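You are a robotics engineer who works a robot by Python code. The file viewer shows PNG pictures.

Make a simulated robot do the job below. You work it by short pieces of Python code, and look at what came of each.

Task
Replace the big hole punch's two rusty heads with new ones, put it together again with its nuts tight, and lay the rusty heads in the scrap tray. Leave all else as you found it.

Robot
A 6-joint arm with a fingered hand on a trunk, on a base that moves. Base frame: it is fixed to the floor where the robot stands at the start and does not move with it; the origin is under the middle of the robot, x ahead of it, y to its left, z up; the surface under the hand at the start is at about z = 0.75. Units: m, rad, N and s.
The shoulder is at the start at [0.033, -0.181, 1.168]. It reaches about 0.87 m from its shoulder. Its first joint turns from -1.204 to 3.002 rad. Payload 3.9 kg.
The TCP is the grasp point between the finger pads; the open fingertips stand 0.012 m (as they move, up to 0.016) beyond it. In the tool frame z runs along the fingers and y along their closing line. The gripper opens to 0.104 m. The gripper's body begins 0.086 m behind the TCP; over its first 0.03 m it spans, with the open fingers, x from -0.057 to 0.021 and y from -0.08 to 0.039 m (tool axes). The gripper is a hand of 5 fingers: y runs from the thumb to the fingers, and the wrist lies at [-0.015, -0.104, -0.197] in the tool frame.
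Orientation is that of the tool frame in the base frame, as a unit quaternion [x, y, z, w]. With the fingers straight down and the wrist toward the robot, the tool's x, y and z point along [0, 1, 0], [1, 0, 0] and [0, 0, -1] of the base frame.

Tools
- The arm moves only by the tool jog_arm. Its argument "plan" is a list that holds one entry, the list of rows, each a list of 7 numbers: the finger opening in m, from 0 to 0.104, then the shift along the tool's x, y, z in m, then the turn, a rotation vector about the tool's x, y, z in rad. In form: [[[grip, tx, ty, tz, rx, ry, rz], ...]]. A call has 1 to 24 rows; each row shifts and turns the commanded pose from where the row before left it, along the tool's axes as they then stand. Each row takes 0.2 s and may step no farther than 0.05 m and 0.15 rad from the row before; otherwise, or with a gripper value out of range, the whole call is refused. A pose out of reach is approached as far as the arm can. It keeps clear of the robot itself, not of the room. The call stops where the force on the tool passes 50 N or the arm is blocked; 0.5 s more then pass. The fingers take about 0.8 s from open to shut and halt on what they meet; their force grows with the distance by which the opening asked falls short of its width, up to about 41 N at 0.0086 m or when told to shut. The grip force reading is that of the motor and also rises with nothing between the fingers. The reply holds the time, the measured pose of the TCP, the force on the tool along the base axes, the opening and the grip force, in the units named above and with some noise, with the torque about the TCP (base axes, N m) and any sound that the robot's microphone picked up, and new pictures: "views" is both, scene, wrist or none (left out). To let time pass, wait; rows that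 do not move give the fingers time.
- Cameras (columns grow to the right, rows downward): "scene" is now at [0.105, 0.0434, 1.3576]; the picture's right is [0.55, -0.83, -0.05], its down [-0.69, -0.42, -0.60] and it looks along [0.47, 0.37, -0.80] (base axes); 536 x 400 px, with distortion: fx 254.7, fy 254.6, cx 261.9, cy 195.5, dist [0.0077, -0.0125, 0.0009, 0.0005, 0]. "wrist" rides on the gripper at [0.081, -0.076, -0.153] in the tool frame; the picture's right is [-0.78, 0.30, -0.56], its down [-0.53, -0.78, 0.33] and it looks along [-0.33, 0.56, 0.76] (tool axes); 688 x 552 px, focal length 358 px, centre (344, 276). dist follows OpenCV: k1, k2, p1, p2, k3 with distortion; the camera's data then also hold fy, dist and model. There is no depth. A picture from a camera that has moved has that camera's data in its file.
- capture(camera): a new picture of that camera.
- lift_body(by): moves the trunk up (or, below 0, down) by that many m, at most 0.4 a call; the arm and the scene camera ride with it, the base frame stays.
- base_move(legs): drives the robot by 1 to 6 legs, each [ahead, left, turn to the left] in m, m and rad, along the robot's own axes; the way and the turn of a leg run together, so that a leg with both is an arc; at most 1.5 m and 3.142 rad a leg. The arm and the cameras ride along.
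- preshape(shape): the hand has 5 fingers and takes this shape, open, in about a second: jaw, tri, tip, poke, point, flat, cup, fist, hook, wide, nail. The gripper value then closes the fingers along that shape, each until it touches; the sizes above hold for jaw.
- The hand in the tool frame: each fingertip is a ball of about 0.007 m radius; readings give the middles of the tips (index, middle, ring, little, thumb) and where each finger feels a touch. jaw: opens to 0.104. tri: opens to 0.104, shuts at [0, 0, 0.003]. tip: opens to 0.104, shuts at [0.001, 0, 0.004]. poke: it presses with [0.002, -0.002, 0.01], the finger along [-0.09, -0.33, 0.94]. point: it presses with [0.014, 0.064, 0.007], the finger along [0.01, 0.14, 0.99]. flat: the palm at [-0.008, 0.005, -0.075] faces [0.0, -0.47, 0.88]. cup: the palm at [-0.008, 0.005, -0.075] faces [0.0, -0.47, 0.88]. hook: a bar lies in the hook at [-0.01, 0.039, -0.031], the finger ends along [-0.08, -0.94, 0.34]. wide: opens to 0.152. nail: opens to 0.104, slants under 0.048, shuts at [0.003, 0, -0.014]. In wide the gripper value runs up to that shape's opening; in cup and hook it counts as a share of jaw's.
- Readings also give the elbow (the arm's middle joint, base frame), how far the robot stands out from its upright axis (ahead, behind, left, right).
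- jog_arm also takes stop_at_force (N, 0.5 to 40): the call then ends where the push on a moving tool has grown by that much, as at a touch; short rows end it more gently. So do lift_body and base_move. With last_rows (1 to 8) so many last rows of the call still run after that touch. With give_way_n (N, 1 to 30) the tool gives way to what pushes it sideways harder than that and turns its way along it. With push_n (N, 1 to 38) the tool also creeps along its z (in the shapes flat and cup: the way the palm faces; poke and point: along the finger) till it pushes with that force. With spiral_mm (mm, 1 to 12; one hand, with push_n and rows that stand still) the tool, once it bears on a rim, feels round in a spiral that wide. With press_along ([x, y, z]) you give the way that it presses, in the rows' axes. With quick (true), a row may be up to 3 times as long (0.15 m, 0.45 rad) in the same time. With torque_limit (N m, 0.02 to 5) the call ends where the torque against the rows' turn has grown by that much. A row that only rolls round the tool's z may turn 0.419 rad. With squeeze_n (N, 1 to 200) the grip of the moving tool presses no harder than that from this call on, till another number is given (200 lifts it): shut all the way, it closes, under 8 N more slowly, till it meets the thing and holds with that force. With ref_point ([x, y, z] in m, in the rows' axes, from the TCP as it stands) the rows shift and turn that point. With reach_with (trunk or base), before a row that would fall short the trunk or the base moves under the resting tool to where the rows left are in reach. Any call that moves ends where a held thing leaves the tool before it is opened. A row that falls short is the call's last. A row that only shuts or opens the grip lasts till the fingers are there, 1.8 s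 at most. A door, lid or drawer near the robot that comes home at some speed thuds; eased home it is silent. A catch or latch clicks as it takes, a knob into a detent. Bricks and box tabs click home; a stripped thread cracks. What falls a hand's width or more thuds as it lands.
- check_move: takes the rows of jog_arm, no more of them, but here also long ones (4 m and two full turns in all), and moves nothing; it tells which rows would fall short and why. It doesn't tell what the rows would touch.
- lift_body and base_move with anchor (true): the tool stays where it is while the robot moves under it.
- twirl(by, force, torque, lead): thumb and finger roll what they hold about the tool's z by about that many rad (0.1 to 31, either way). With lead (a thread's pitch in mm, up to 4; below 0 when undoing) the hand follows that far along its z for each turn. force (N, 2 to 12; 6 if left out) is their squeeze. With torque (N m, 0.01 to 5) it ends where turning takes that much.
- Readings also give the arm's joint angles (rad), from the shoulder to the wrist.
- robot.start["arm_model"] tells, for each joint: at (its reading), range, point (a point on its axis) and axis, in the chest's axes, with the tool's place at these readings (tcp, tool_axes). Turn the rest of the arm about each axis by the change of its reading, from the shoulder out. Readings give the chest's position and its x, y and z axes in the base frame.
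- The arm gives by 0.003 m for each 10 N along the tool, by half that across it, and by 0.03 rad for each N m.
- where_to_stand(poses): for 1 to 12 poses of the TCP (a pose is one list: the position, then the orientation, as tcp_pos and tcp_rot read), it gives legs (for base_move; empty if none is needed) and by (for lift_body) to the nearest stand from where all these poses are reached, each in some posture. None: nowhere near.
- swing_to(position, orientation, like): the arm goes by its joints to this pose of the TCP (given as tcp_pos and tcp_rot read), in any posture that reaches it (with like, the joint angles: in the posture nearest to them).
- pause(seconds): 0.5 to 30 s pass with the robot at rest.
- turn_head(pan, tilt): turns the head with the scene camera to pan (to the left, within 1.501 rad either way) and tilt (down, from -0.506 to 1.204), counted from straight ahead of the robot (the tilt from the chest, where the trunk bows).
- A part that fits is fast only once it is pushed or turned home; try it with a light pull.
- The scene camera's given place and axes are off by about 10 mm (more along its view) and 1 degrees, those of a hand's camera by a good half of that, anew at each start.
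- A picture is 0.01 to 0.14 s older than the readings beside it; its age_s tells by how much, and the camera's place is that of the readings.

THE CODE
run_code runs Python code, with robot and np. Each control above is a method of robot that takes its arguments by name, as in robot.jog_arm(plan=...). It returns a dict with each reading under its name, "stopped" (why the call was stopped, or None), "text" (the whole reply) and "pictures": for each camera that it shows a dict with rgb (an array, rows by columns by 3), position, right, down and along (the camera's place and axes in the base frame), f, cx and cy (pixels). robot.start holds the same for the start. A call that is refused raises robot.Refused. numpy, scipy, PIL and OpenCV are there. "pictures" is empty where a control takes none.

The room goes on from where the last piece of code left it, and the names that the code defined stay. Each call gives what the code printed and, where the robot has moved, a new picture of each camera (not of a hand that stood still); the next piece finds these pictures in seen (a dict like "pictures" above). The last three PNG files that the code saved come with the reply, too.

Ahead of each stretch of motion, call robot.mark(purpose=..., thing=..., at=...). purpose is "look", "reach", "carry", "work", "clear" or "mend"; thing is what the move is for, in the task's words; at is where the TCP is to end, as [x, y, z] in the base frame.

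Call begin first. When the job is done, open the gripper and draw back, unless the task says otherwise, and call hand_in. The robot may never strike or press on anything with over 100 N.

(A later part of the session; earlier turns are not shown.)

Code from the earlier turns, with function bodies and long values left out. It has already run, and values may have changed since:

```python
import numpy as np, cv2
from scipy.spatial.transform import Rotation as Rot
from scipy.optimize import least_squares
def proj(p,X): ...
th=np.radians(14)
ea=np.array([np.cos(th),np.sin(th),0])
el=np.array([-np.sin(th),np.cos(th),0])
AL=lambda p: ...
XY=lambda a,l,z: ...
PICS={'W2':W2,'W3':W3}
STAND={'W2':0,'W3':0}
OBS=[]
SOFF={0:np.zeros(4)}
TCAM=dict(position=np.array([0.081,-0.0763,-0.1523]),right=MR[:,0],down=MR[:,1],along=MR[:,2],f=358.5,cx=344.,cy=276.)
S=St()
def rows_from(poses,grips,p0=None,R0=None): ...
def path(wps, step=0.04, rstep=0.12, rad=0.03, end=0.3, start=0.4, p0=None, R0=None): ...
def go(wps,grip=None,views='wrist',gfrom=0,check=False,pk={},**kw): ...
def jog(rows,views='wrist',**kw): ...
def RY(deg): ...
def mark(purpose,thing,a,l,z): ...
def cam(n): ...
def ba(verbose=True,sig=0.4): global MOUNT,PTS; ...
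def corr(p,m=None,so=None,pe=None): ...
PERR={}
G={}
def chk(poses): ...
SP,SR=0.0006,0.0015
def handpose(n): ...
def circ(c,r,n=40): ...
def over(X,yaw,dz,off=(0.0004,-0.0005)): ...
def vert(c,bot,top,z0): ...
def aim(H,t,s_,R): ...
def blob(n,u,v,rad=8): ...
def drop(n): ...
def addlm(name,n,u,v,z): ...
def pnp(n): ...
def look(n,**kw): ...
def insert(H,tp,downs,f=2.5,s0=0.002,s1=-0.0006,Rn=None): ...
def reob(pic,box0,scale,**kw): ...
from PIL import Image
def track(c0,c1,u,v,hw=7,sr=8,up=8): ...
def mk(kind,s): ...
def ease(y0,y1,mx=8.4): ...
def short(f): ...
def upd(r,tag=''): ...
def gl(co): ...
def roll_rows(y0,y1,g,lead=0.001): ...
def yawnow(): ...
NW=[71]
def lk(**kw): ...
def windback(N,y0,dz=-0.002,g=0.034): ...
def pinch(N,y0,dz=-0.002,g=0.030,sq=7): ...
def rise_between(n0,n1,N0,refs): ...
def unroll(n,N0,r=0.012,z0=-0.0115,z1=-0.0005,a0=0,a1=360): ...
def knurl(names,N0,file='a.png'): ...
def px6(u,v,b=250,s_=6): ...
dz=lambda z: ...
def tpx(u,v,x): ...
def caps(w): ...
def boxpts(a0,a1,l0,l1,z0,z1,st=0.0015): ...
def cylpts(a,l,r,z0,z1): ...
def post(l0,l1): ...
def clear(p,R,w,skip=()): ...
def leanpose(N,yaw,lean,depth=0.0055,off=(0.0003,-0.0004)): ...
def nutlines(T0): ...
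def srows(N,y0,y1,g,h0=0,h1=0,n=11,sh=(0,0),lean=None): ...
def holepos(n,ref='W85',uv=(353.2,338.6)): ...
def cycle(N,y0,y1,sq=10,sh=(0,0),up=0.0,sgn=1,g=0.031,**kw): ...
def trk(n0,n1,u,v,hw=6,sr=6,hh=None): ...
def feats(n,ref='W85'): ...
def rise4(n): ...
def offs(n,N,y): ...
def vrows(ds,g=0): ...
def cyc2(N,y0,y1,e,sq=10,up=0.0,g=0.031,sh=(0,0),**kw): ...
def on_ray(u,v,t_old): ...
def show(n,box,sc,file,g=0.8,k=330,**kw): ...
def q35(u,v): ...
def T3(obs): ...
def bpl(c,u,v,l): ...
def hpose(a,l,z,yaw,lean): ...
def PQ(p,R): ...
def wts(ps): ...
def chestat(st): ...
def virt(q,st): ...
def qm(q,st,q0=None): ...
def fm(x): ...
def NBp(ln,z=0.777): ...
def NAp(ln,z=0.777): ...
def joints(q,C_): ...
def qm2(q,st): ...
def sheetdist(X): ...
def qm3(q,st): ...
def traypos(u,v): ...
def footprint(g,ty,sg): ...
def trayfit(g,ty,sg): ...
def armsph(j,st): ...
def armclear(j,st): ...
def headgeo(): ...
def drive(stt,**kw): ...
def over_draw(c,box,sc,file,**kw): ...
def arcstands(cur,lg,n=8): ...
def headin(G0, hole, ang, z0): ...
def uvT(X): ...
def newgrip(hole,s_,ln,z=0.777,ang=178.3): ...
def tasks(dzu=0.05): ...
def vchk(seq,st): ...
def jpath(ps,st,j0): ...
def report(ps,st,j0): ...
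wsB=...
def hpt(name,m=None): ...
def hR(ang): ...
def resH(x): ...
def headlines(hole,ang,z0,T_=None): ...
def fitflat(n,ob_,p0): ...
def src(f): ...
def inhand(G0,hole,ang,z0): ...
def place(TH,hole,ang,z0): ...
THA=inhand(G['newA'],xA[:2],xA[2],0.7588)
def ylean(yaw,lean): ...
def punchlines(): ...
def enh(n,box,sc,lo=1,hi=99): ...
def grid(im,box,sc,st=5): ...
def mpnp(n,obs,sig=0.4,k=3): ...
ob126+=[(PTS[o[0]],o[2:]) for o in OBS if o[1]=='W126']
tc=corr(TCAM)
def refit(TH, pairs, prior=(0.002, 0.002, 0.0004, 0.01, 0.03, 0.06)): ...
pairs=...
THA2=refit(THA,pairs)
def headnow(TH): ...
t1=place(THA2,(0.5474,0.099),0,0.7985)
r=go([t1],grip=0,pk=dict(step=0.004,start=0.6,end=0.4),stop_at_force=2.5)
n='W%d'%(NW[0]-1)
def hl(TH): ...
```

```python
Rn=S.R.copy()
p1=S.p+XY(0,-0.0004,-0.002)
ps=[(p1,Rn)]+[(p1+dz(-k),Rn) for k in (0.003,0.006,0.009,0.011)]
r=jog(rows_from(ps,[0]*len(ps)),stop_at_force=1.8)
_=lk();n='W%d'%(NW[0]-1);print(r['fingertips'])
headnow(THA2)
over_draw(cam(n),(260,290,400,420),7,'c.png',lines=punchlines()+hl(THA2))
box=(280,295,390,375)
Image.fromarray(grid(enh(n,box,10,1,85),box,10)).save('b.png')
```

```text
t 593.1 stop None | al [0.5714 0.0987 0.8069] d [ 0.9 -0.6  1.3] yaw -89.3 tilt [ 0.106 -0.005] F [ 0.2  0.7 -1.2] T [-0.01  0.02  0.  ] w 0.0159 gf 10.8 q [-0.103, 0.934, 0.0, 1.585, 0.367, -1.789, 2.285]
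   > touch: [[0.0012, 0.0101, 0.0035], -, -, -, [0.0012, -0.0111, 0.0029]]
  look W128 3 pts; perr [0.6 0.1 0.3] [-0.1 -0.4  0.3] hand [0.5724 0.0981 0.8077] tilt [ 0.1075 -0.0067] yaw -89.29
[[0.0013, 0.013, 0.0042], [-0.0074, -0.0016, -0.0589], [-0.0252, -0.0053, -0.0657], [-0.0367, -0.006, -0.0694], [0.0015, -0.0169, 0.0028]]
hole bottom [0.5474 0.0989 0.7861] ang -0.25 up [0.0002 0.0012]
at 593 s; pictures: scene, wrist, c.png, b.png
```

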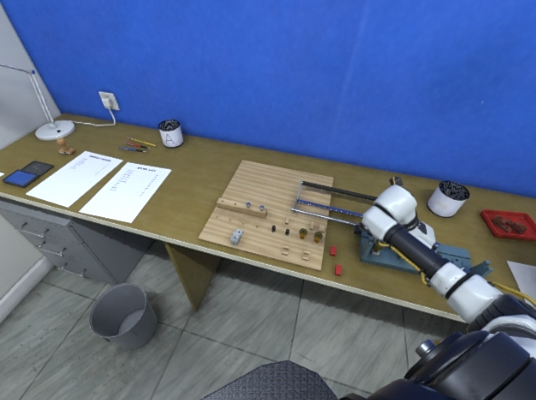

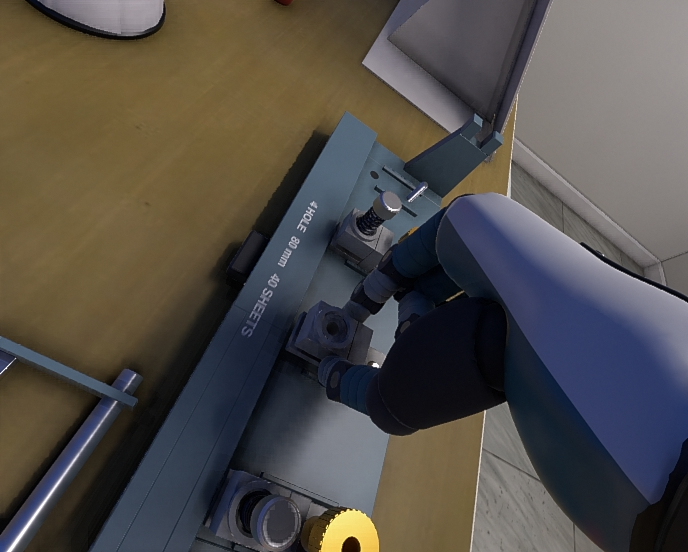

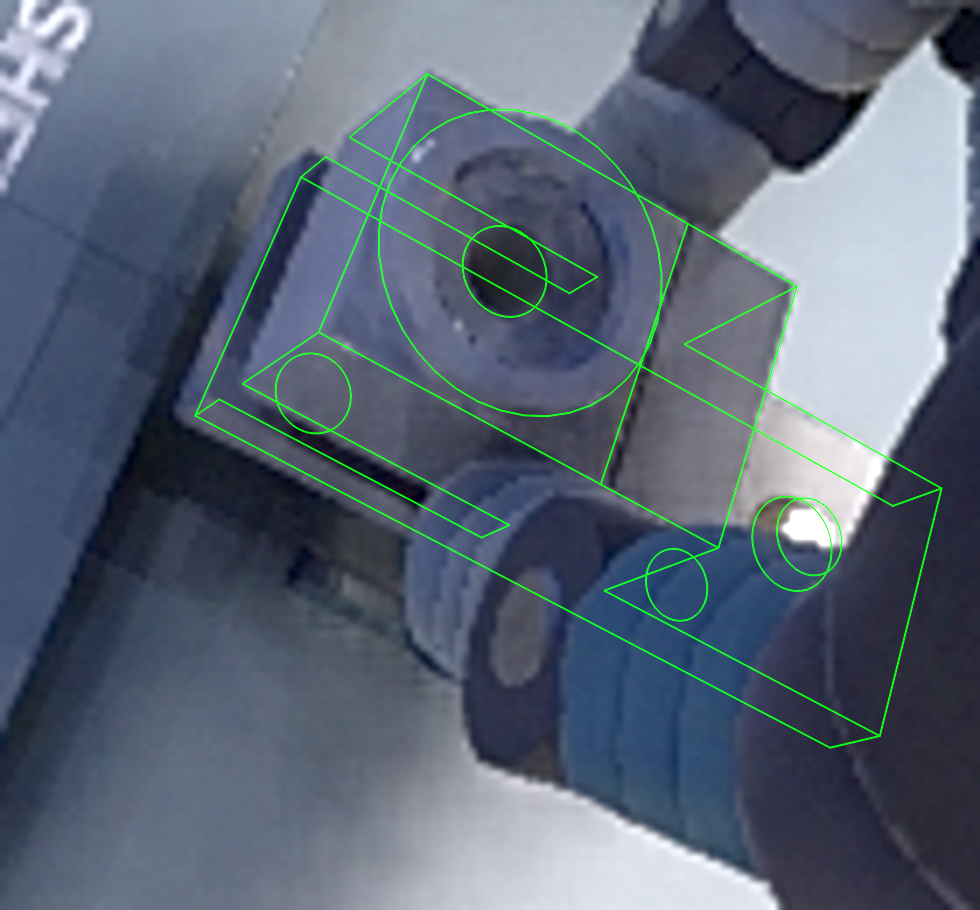

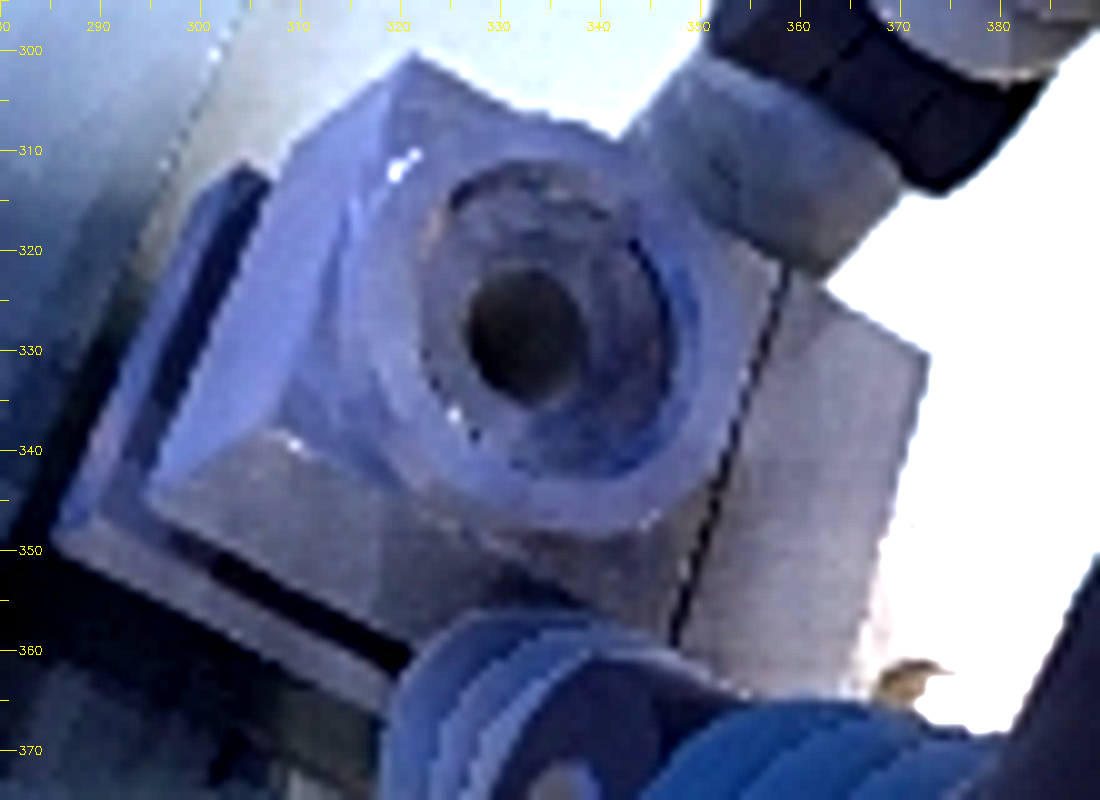

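```python
Rn=S.R.copy()
p1=S.p+XY(0,0.0003,-0.003)
ps=[(p1,Rn)]+[(p1+dz(-k),Rn) for k in (0.003,0.0055,0.007,0.008,0.009,0.010,0.011)]
r=jog(rows_from(ps,[0]*len(ps)),stop_at_force=3)
_=lk();n='W%d'%(NW[0]-1);print(r['fingertips'])
headnow(THA2)
over_draw(cam(n),(260,290,400,420),7,'c.png',lines=punchlines()+hl(THA2))
box=(270,295,390,385)
Image.fromarray(grid(enh(n,box,9,1,85),box,9)).save('b.png')
```

```text
t 595.1 stop None | al [0.572  0.097  0.7942] d [0.8 1.4 1.5] yaw -89.4 tilt [ 0.107 -0.009] F [0.8 0.1 1.2] T [-0.01 -0.01 -0.09] w 0.0159 gf 11.0 q [-0.079, 0.888, 0.0, 1.541, 0.312, -1.77, 2.257]
   > touch: [[0.0008, 0.0102, 0.0039], -, -, -, [0.0012, -0.0114, 0.003]]
  look W129 3 pts; perr [0.4 0.6 0.3] [-0.2 -0.5  0.5] hand [0.5729 0.0982 0.795 ] tilt [ 0.1089 -0.0092] yaw -89.29
[[0.0013, 0.013, 0.0042], [-0.0074, -0.0016, -0.0589], [-0.0252, -0.0053, -0.0657], [-0.0367, -0.006, -0.0694], [0.0015, -0.0169, 0.0028]]
hole bottom [0.5479 0.099  0.7733] ang -0.25 up [-0.0012  0.0037]
at 595 s; pictures: scene, wrist, c.png, b.png
```

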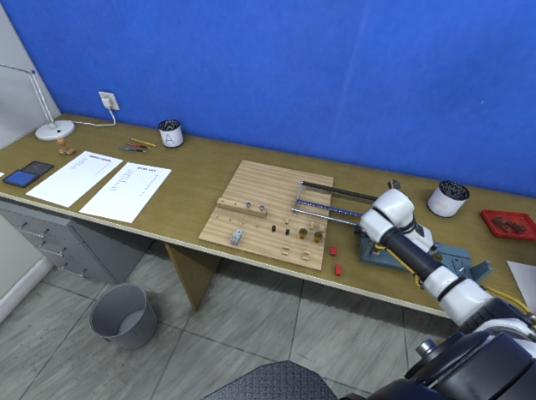

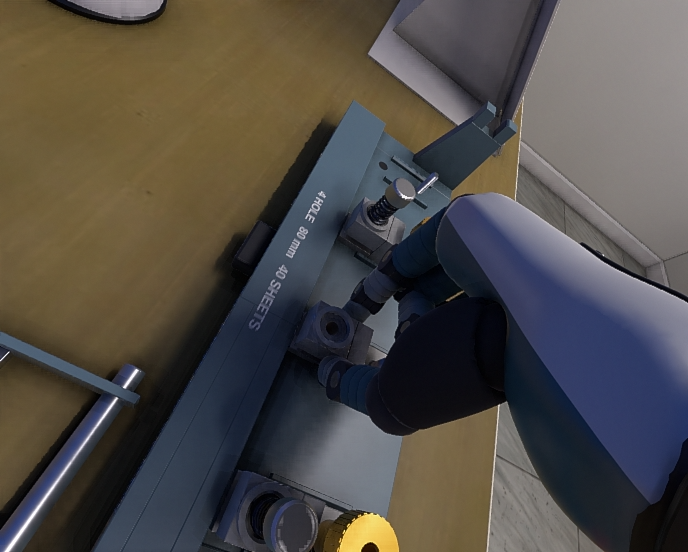

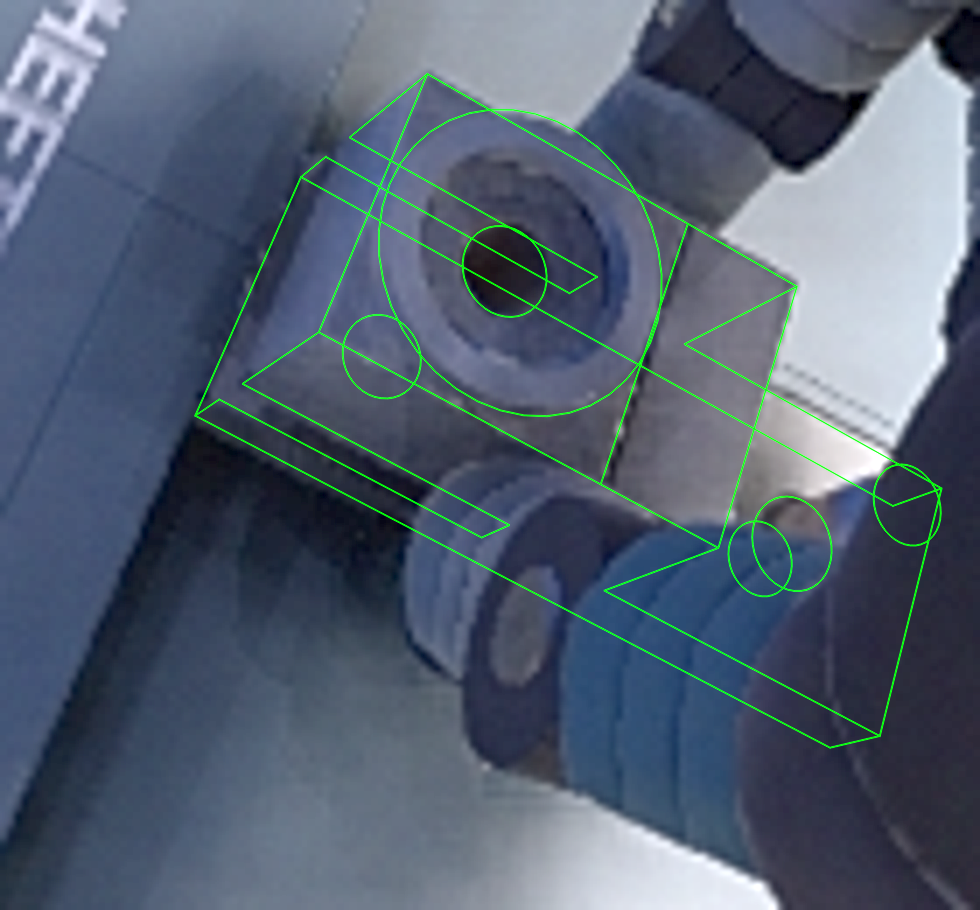

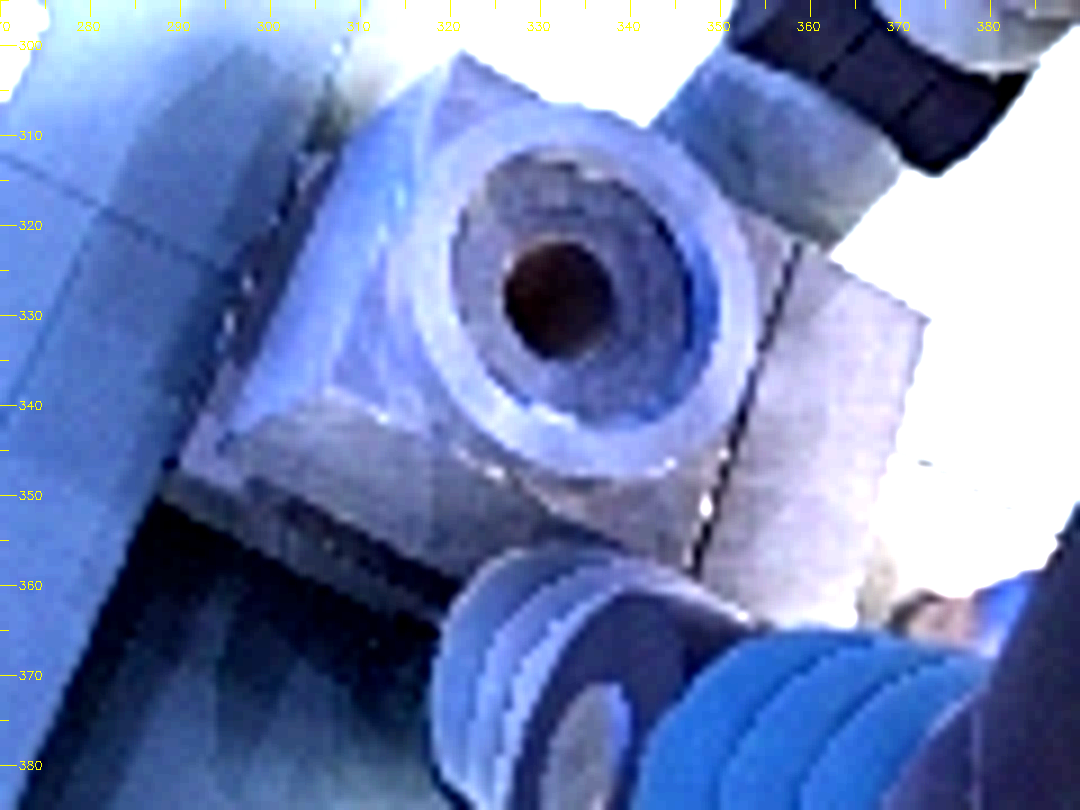

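```python
G['newA_seat']=(S.p.copy(),S.R.copy())
mark('clear','first new head',0.585,0.105,0.855)
Rn=S.R.copy()
ps=path([(S.p+dz(0.035),Rn),(S.p+XY(0.010,0.004,0.058),Rn)],step=0.025,rad=0.015,start=0.4,end=0.5)
rows=[[0.036,0,0,0,0,0,0]]+rows_from(ps,[0.036]*len(ps))
r=jog(rows)
_=lk();n='W%d'%(NW[0]-1)
u=proj(cam(n),XY(0.57,0.099,0.79))[0];b=(int(u[0])-70,int(u[1])-60,int(u[0])+70,int(u[1])+60)
over_draw(cam(n),b,7,'c.png',lines=headlines((0.5475,0.099),0,0.7745))
show(n,b,7,'b.png')
```

```text
t 597.3 stop None | al [0.5822 0.1017 0.851 ] d [-0.1  1.5 -0. ] yaw -89.3 tilt [ 0.105 -0.006] F [-0.6 -0.2  0.5] T [-0.01  0.    0.03] w 0.0363 gf 0.2 q [-0.094, 1.042, 0.0, 1.655, 0.482, -1.859, 2.314]
  look W130 4 pts; perr [ 0.3  0.1 -0. ] [ 0.4 -0.1  1.1] hand [0.5826 0.1022 0.8511] tilt [ 0.1073 -0.0073] yaw -89.23
at 597 s; pictures: scene, wrist, c.png, b.png
```

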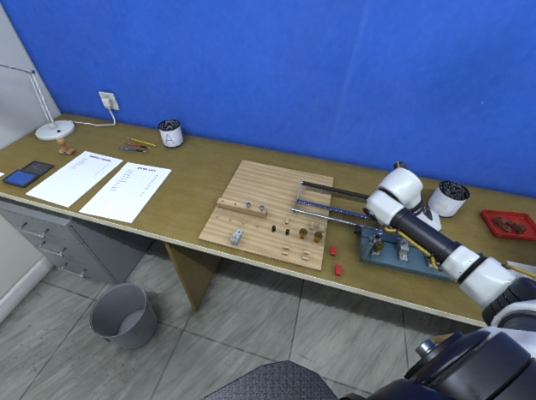

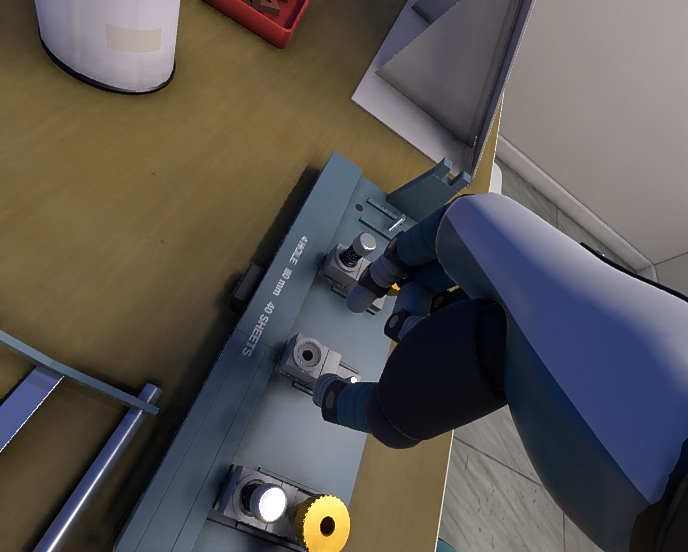

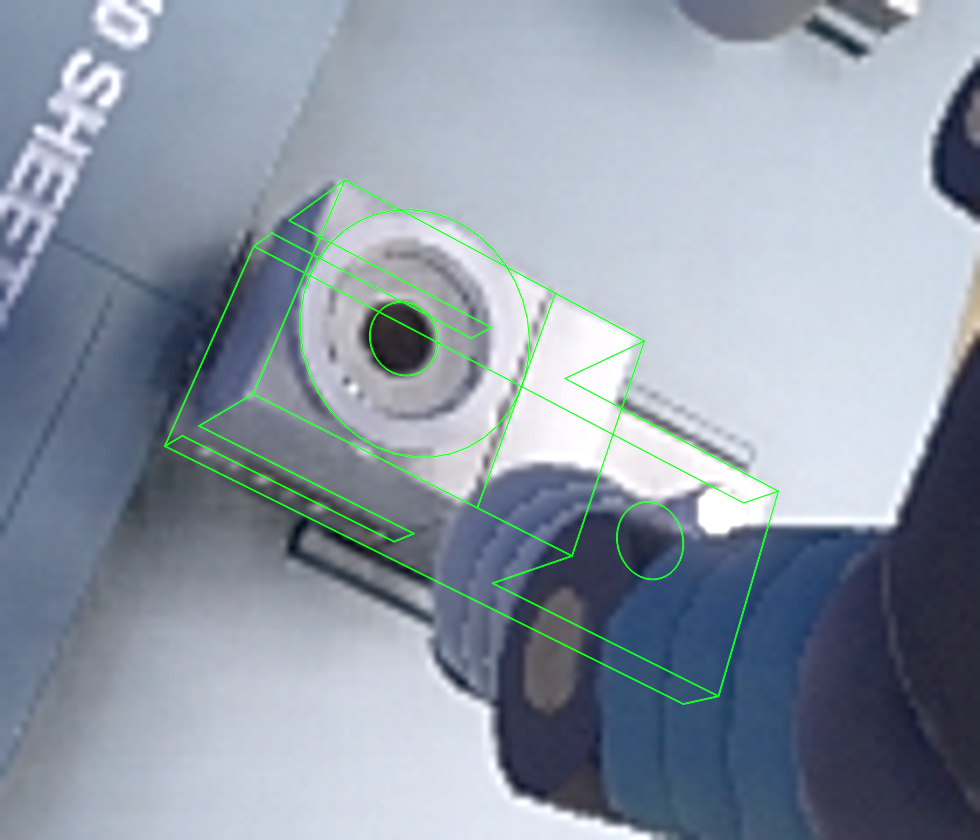

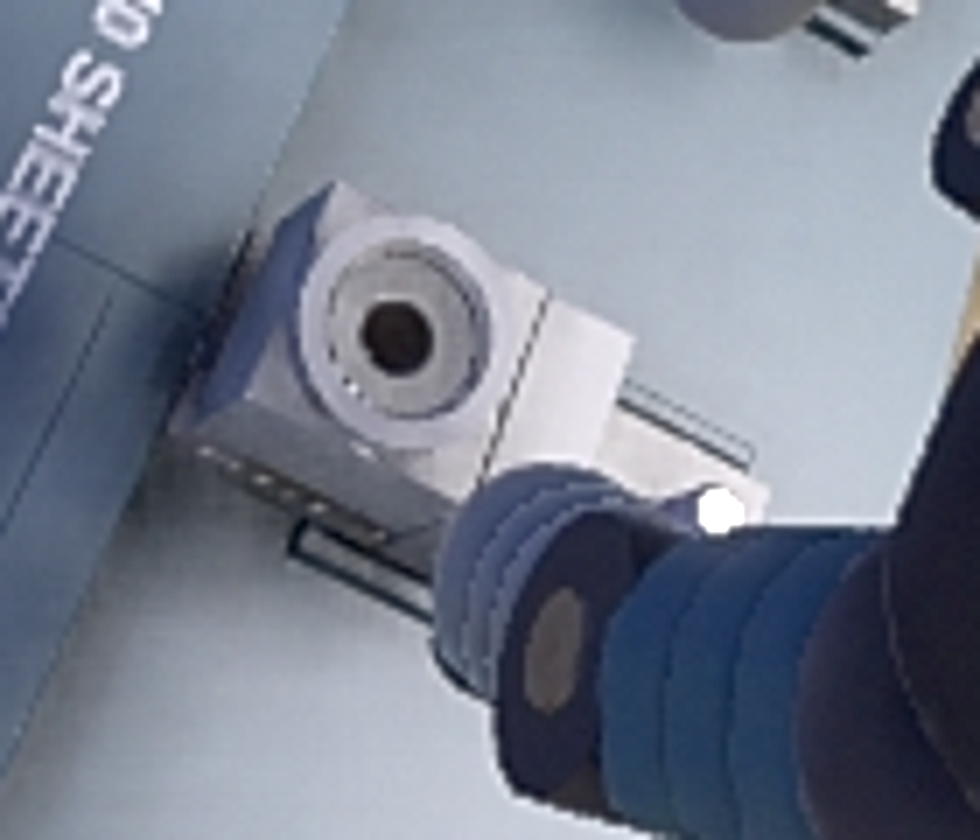

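```python
def yl(R):
    yaw=np.degrees(np.arctan2(R[1,1],R[0,1])-th);z_=RY(yaw).T@R[:,2];return round(yaw,1),round(-np.degrees(np.arctan2(z_[0],z_[2])),1)
for w in wsB: print(AL(w[0]).round(4),yl(w[1]))
print({k:AL(PTS[k]) for k in PTS if k.startswith('hB')})
tgB=newgrip((0.5153,0.6093),0.034,14,0.7765,178.2);print(AL(tgB[0]),yl(tgB[1]))
hovB=(tgB[0]+dz(0.036),tgB[1])
ws=[(XY(0.635,0.135,0.873),ylean(-78,-5)),(XY(0.66,0.30,0.878),ylean(-42,0)),(XY(0.61,0.50,0.873),ylean(25,7)),(hovB[0]+XY(0.018,-0.010,0.035),ylean(76,13)),hovB]
pk_=dict(step=0.046,rstep=0.147,rad=0.06,start=0.5,end=0.33)
ps=path(ws,**pk_);print(len(ps))
c=chk(ps[:24]);print(c['text'][:400])
for p,R in ps: print(AL(p),yl(R),clear(p,R,0.036)[0])
```

```text
[0.4893 0.6001 0.8529] (np.float64(85.0), np.float64(14.0))
[0.6297 0.4707 0.8729] (np.float64(25.0), np.float64(14.0))
[0.6604 0.2506 0.8779] (np.float64(-30.0), np.float64(14.0))
[0.6506 0.0604 0.8779] (np.float64(-60.0), np.float64(14.0))
[ 0.6007 -0.05    0.8649] (np.float64(-87.0), np.float64(14.0))
[ 0.5827 -0.0607  0.8279] (np.float64(-90.0), np.float64(14.0))
{'hB1': array([0.5271, 0.6184, 0.7675]), 'hB2': array([0.5261, 0.597 , 0.7674]), 'hBh': array([0.5148, 0.6084, 0.7674]), 'hB3': array([0.5009, 0.6198, 0.7831]), 'hB4': array([0.5004, 0.5977, 0.7837])}
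[0.4806 0.6104 0.7794] (np.float64(88.2), np.float64(14.0))
23
every row is in reach
fingertips at the last pose, as now bent (base frame): [[0.315, 0.734, 0.813], [0.317, 0.705, 0.865], [0.331, 0.705, 0.876], [0.341, 0.706, 0.886], [0.325, 0.684, 0.814]]
[0.6009 0.1136 0.8588] (np.float64(-85.3), np.float64(-5.7)) 36.5
[0.6307 0.1449 0.8708] (np.float64(-78.4), np.float64(-5.0)) 44.9
[0.64   0.1733 0.8738] (np.float64(-70.1), np.float64(-3.9)) 52.8
[0.6462 0.2092 0.8752] (np.float64(-61.8), np.float64(-2.8)) 71.0
[0.6519 0.2474 0.8764] (np.float64(-53.5), np.float64(-1.6)) 92.4
[0.6544 0.2871 0.8771] (np.float64(-45.2), np.float64(-0.4)) 110.2
[0.6528 0.3171 0.8772] (np.float64(-36.8), np.float64(0.5)) 124.6
[0.6492 0.3407 0.8769] (np.float64(-28.5), np.float64(1.3)) 137.8
[0.6437 0.3654 0.8764] (np.float64(-20.1), np.float64(2.2)) 152.7
[0.6374 0.3903 0.8757] (np.float64(-11.7), np.float64(3.1)) 169.9
[0.6312 0.4153 0.8751] (np.float64(-3.4), np.float64(4.1)) 189.0
[0.6249 0.4402 0.8745] (np.float64(5.0), np.float64(5.0)) 209.8
[0.6178 0.4637 0.8736] (np.float64(13.3), np.float64(5.9)) 230.4
[0.6088 0.4841 0.8722] (np.float64(21.7), np.float64(6.7)) 248.8
[0.5961 0.5053 0.87  ] (np.float64(30.0), np.float64(7.6)) 267.9
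[0.5802 0.5255 0.8669] (np.float64(38.4), np.float64(8.5)) 282.8
[0.5625 0.5428 0.8634] (np.float64(46.7), np.float64(9.5)) 294.9
[0.5443 0.5592 0.8597] (np.float64(55.1), np.float64(10.6)) 306.1
[0.5275 0.5742 0.8558] (np.float64(63.4), np.float64(11.6)) 316.5
[0.5141 0.586  0.8515] (np.float64(71.8), np.float64(12.5)) 324.3
[0.4937 0.6028 0.8391] (np.float64(79.9), np.float64(13.3)) 337.5
[0.4847 0.6081 0.8233] (np.float64(85.4), np.float64(13.8)) 339.8
[0.4806 0.6104 0.8154] (np.float64(88.2), np.float64(14.0)) 340.9
at 597 s; pictures: scene, wrist
```

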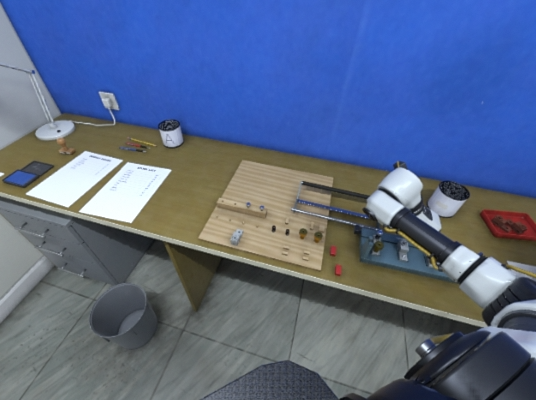

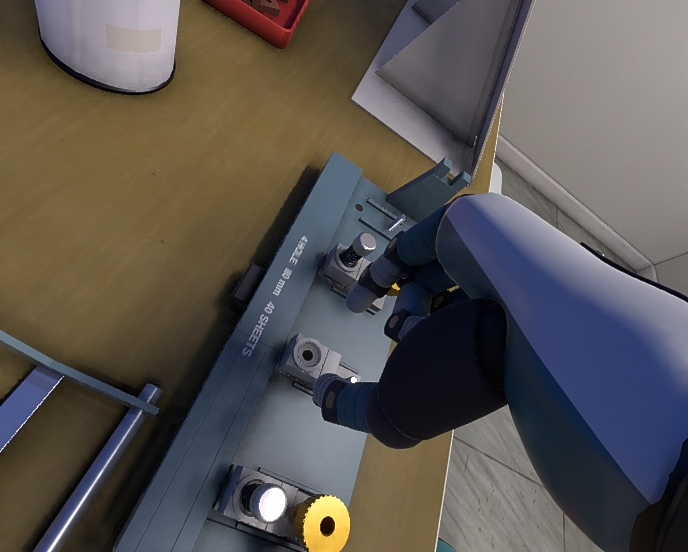

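```python
mark('reach','second new head',*AL(tgB[0]))
r=go(ws,grip=0.036,pk=pk_)
_=lk();n='W%d'%(NW[0]-1)
print([(o[0]) for o in OBS if o[1]==n])
u=proj(cam(n),XY(0.497,0.609,0.77))[0];b=(int(u[0])-70,int(u[1])-60,int(u[0])+70,int(u[1])+60)
over_draw(cam(n),b,7,'c.png',lines=headlines((0.5153,0.6093),178.2,0.7588))
Image.fromarray(grid(enh(n,b,7),b,7)).save('b.png');print(b)
```

```text
t 602.2 stop None | al [0.4804 0.6109 0.8171] d [ 1.2  1.  -0.1] yaw 88.4 tilt [ 0.243 -0.005] F [-0.1  0.8 -0.2] T [-0.01 -0.01 -0.05] w 0.0363 gf 0.0 q [0.375, -0.024, 0.0, 1.691, 0.304, -1.417, -0.874]
  look W131 1 pts; perr [0. 0. 0.] [0. 0. 0.] hand [0.4807 0.6113 0.8169] tilt [ 0.2427 -0.0053] yaw 88.33
[]
(238, 301, 378, 421)
at 602 s; pictures: scene, wrist, c.png, b.png
```

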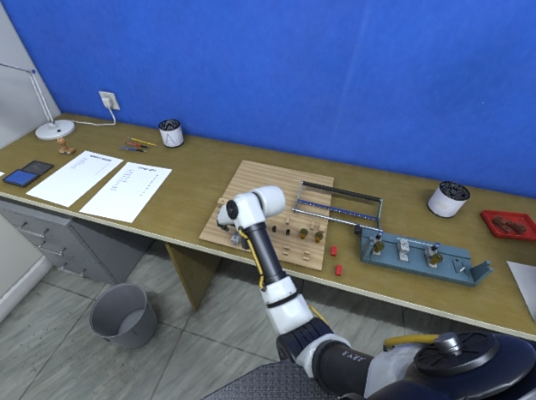

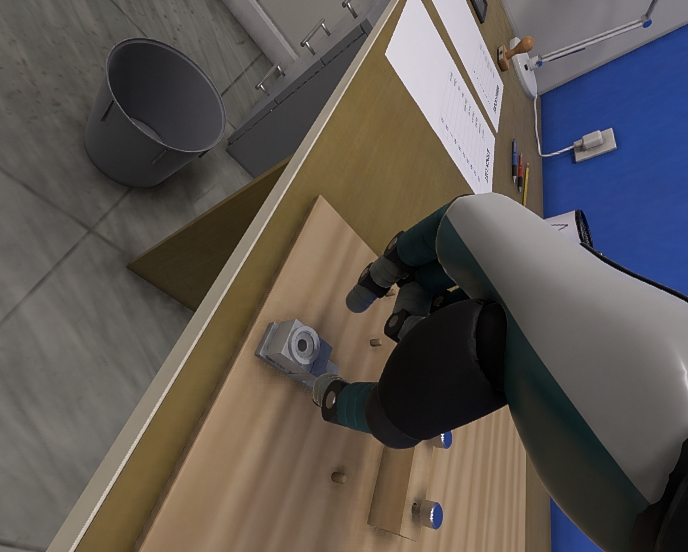

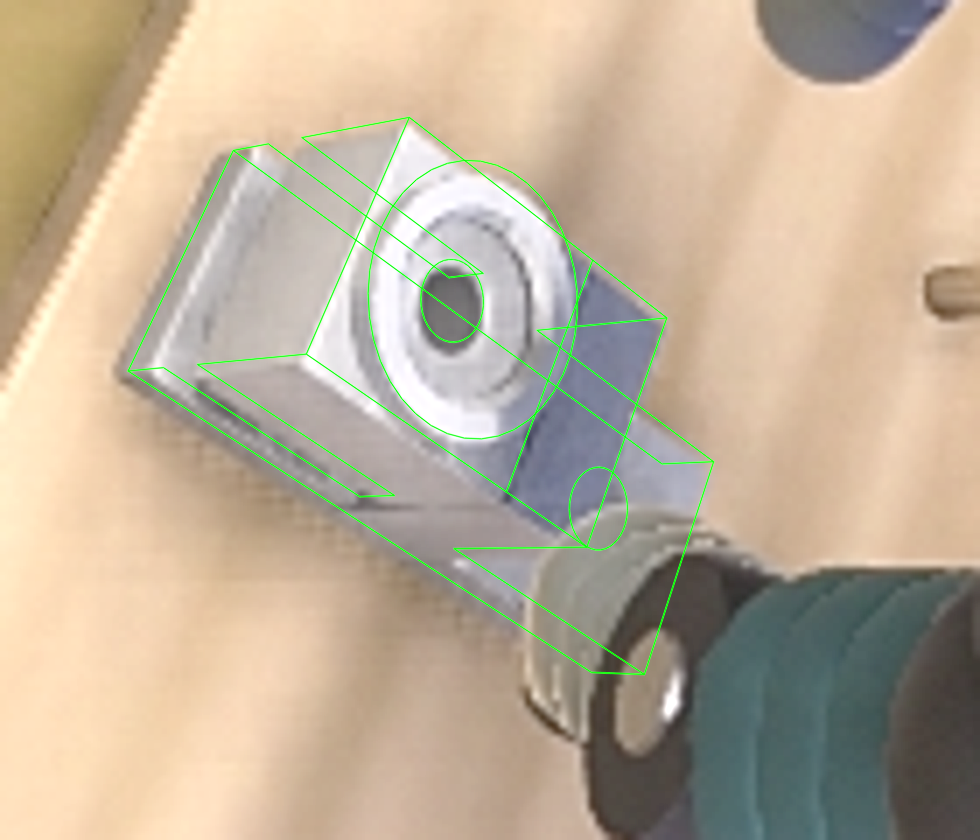

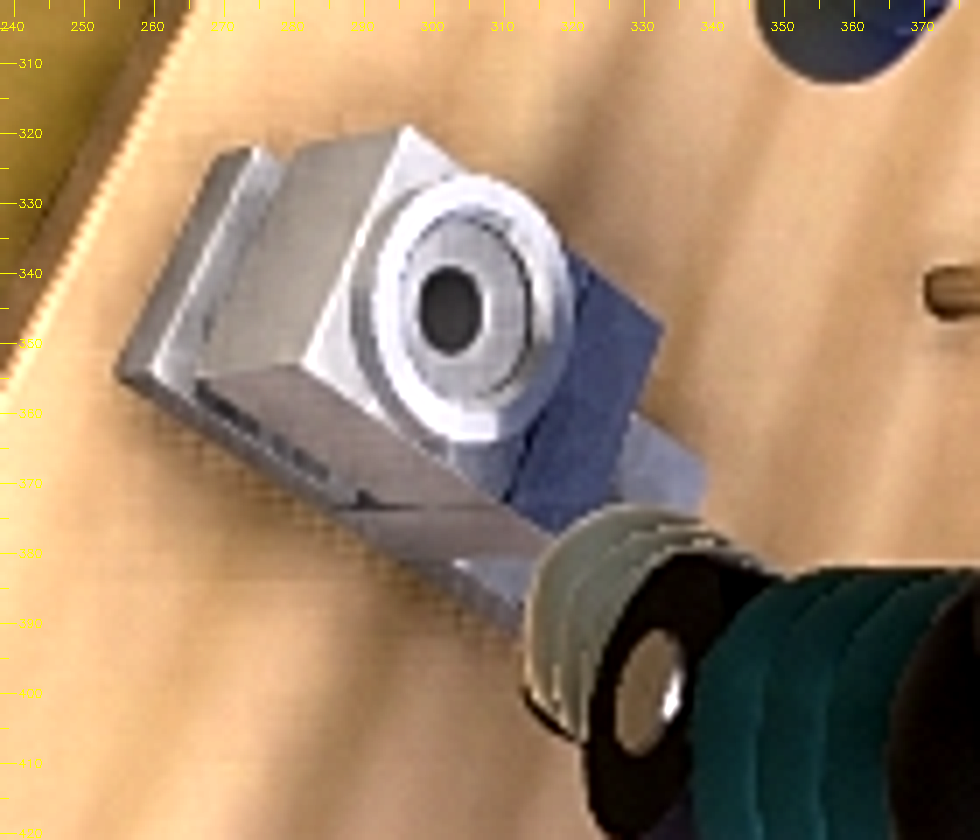

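```python
ob_={'end_top_m':(296.1,319.0),'end_top_p':(281.1,353.3),'web_top_m':(332.9,347.9),'tab_tab_m':(339.0,367.9),'seam_top_p':(310.1,372.9),'bore':(302.3,345.4),'web_tab_p':(303.0,381.3)}
xB,res=fitflat('W131',ob_,(0.5153,0.6093,178.2,0.7588));print(xB,res)
for s_ in (0.028,0.030,0.032,0.034):
  for ln in (10,14,18):
    p,R=hpose(0.548+s_,-0.0607,0.7925,-90,ln)
    print(s_,ln,[clear(p,R,w) for w in (0.018,0.027,0.032)])
```

```text
[  0.5155   0.6084 178.3245] 0.2860627467652703
0.028 10 [(np.float64(-2.3), 'blk4', 'T'), (np.float64(-1.1), 'postR', 'R'), (np.float64(-1.1), 'postR', 'R')]
0.028 14 [(np.float64(-2.3), 'blk4', 'T'), (np.float64(1.6), 'postR', 'R'), (np.float64(1.6), 'postR', 'R')]
0.028 18 [(np.float64(-2.3), 'blk4', 'T'), (np.float64(2.2), 'blk4', 'T'), (np.float64(4.5), 'postR', 'R')]
0.03 10 [(np.float64(-2.3), 'blk4', 'T'), (np.float64(0.5), 'postR', 'R'), (np.float64(0.5), 'postR', 'R')]
0.03 14 [(np.float64(-2.3), 'blk4', 'T'), (np.float64(2.2), 'blk4', 'T'), (np.float64(3.3), 'postR', 'R')]
0.03 18 [(np.float64(-2.3), 'blk4', 'T'), (np.float64(2.2), 'blk4', 'T'), (np.float64(4.7), 'blk4', 'T')]
0.032 10 [(np.float64(-2.3), 'blk4', 'T'), (np.float64(2.2), 'postR', 'R'), (np.float64(2.2), 'postR', 'R')]
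0.032 14 [(np.float64(-2.3), 'blk4', 'T'), (np.float64(2.2), 'blk4', 'T'), (np.float64(4.7), 'blk4', 'T')]
0.032 18 [(np.float64(-2.3), 'blk4', 'T'), (np.float64(2.2), 'blk4', 'T'), (np.float64(4.7), 'blk4', 'T')]
0.034 10 [(np.float64(-2.3), 'blk4', 'T'), (np.float64(2.2), 'blk4', 'T'), (np.float64(4.0), 'postR', 'R')]
0.034 14 [(np.float64(-2.3), 'blk4', 'T'), (np.float64(2.2), 'blk4', 'T'), (np.float64(4.7), 'blk4', 'T')]
0.034 18 [(np.float64(-2.3), 'blk4', 'T'), (np.float64(2.2), 'blk4', 'T'), (np.float64(4.7), 'blk4', 'T')]
at 602 s; pictures: none, as the robot has not moved
```

```python
tgB=newgrip(xB[:2],0.033,14,0.7765,xB[2])
r=go([tgB],grip=0.036,pk=dict(step=0.012),stop_at_force=3)
_=lk();n='W%d'%(NW[0]-1)
b=(260,270,400,400)
over_draw(cam(n),b,7,'c.png',lines=headlines(xB[:2],xB[2],0.7588))
Image.fromarray(grid(enh(n,b,7),b,7)).save('b.png');print(b,AL(tgB[0]))
```

```text
t 604.2 stop None | al [0.4825 0.6092 0.7798] d [-0.4  0.8  0.8] yaw 88.3 tilt [ 0.243 -0.005] F [ 1.3  0.4 -0.3] T [-0.01  0.02  0.01] w 0.0363 gf 0.1 q [0.349, -0.014, 0.0, 1.604, 0.321, -1.309, -0.908]
  look W132 1 pts; perr [0. 0. 0.] [0. 0. 0.] hand [0.4823 0.6093 0.78  ] tilt [ 0.2425 -0.0043] yaw 88.31
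(260, 270, 400, 400) [0.4818 0.6094 0.7794]
at 604 s; pictures: scene, wrist, c.png, b.png
```

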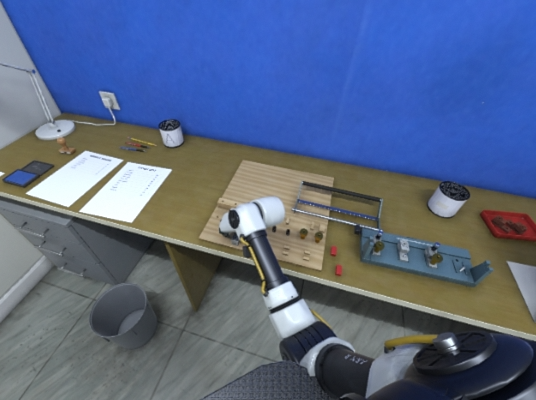

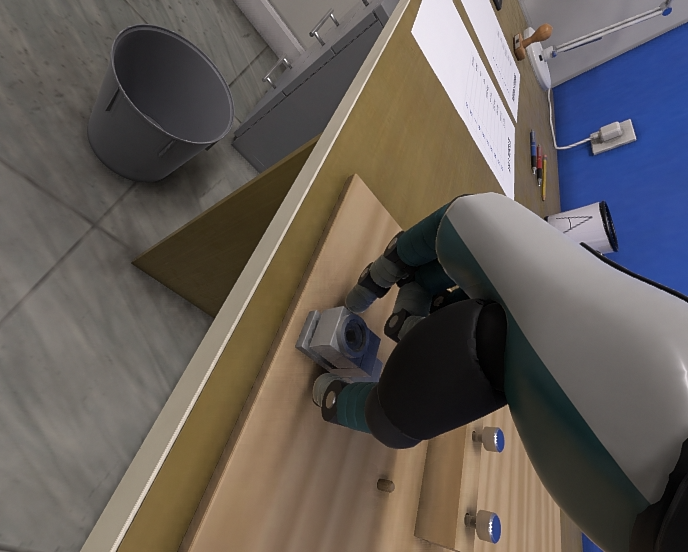

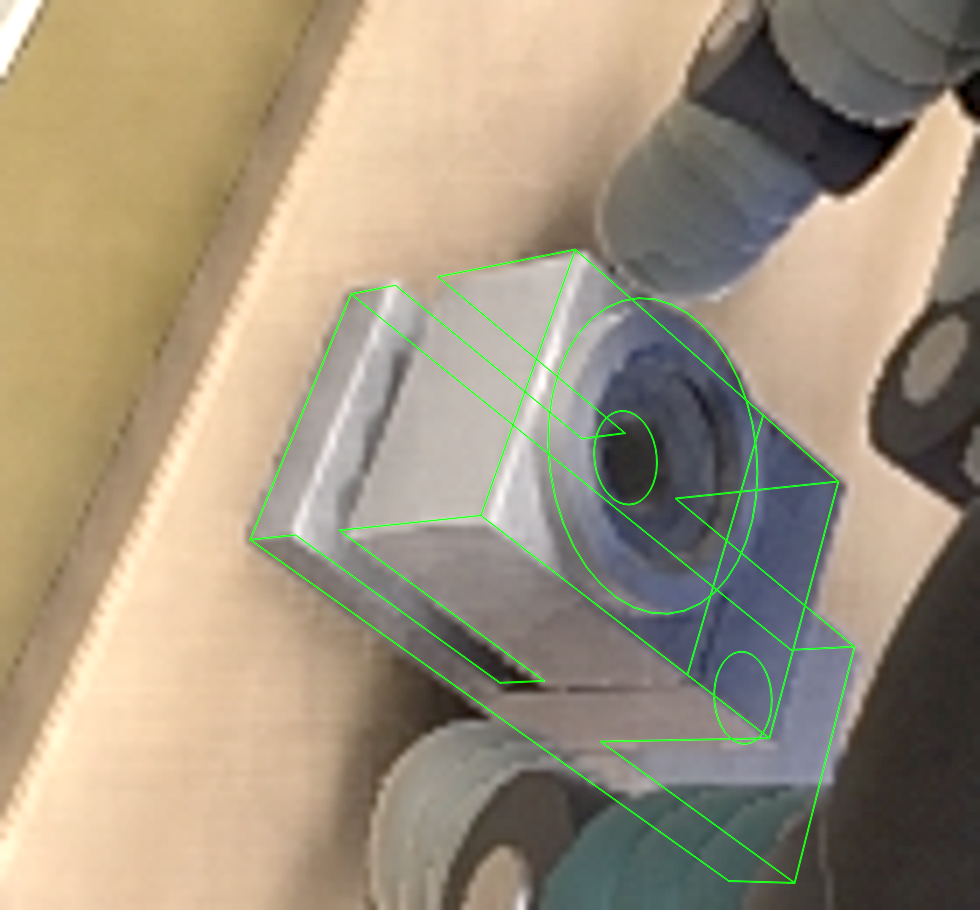

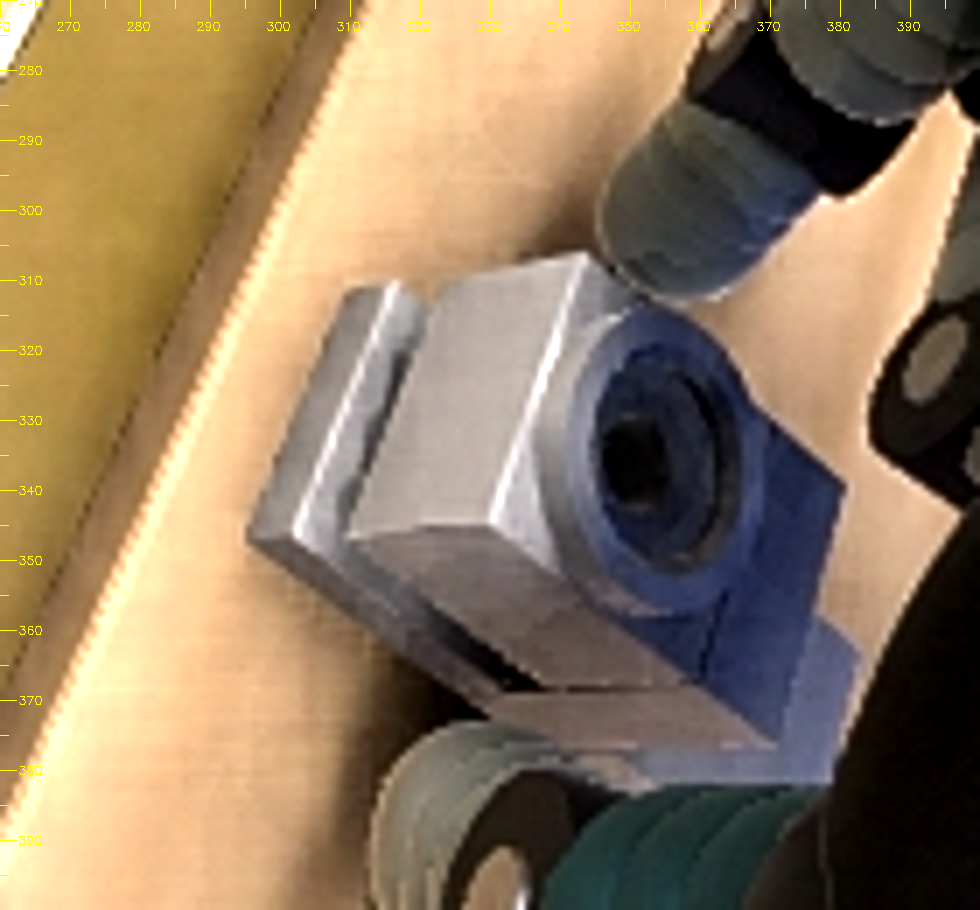

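```python
r=jog([[0,0,0,0,0,0,0]],squeeze_n=11)
_=lk();n='W%d'%(NW[0]-1);print(r['fingertips'])
b=(280,290,400,395)
over_draw(cam(n),b,9,'c.png',lines=headlines(xB[:2],xB[2],0.7588))
Image.fromarray(grid(enh(n,b,9),b,9)).save('b.png')
```

```text
t 605.9 stop None | al [0.4831 0.609  0.7805] d [-0.6  0.8  0.3] yaw 88.3 tilt [ 0.245 -0.005] F [ 0.8  0.3 -0.1] T [-0.01  0.    0.  ] w 0.0163 gf 10.7 q [0.349, -0.014, 0.0, 1.606, 0.319, -1.309, -0.908]
   > mean force: [-0.06, 0.18, 0.06]
   > touch: [[0.0006, 0.0095, 0.0044], -, -, -, [0.0013, -0.0116, 0.0023]]
  look W133 1 pts; perr [0. 0. 0.] [0. 0. 0.] hand [0.4827 0.6091 0.7804] tilt [ 0.2438 -0.0044] yaw 88.28
[[0.001, 0.0142, 0.0043], [-0.0086, -0.0032, -0.0526], [-0.025, -0.0072, -0.0608], [-0.0362, -0.0074, -0.0672], [0.0007, -0.0179, 0.0027]]
at 606 s; pictures: scene, wrist, c.png, b.png
```

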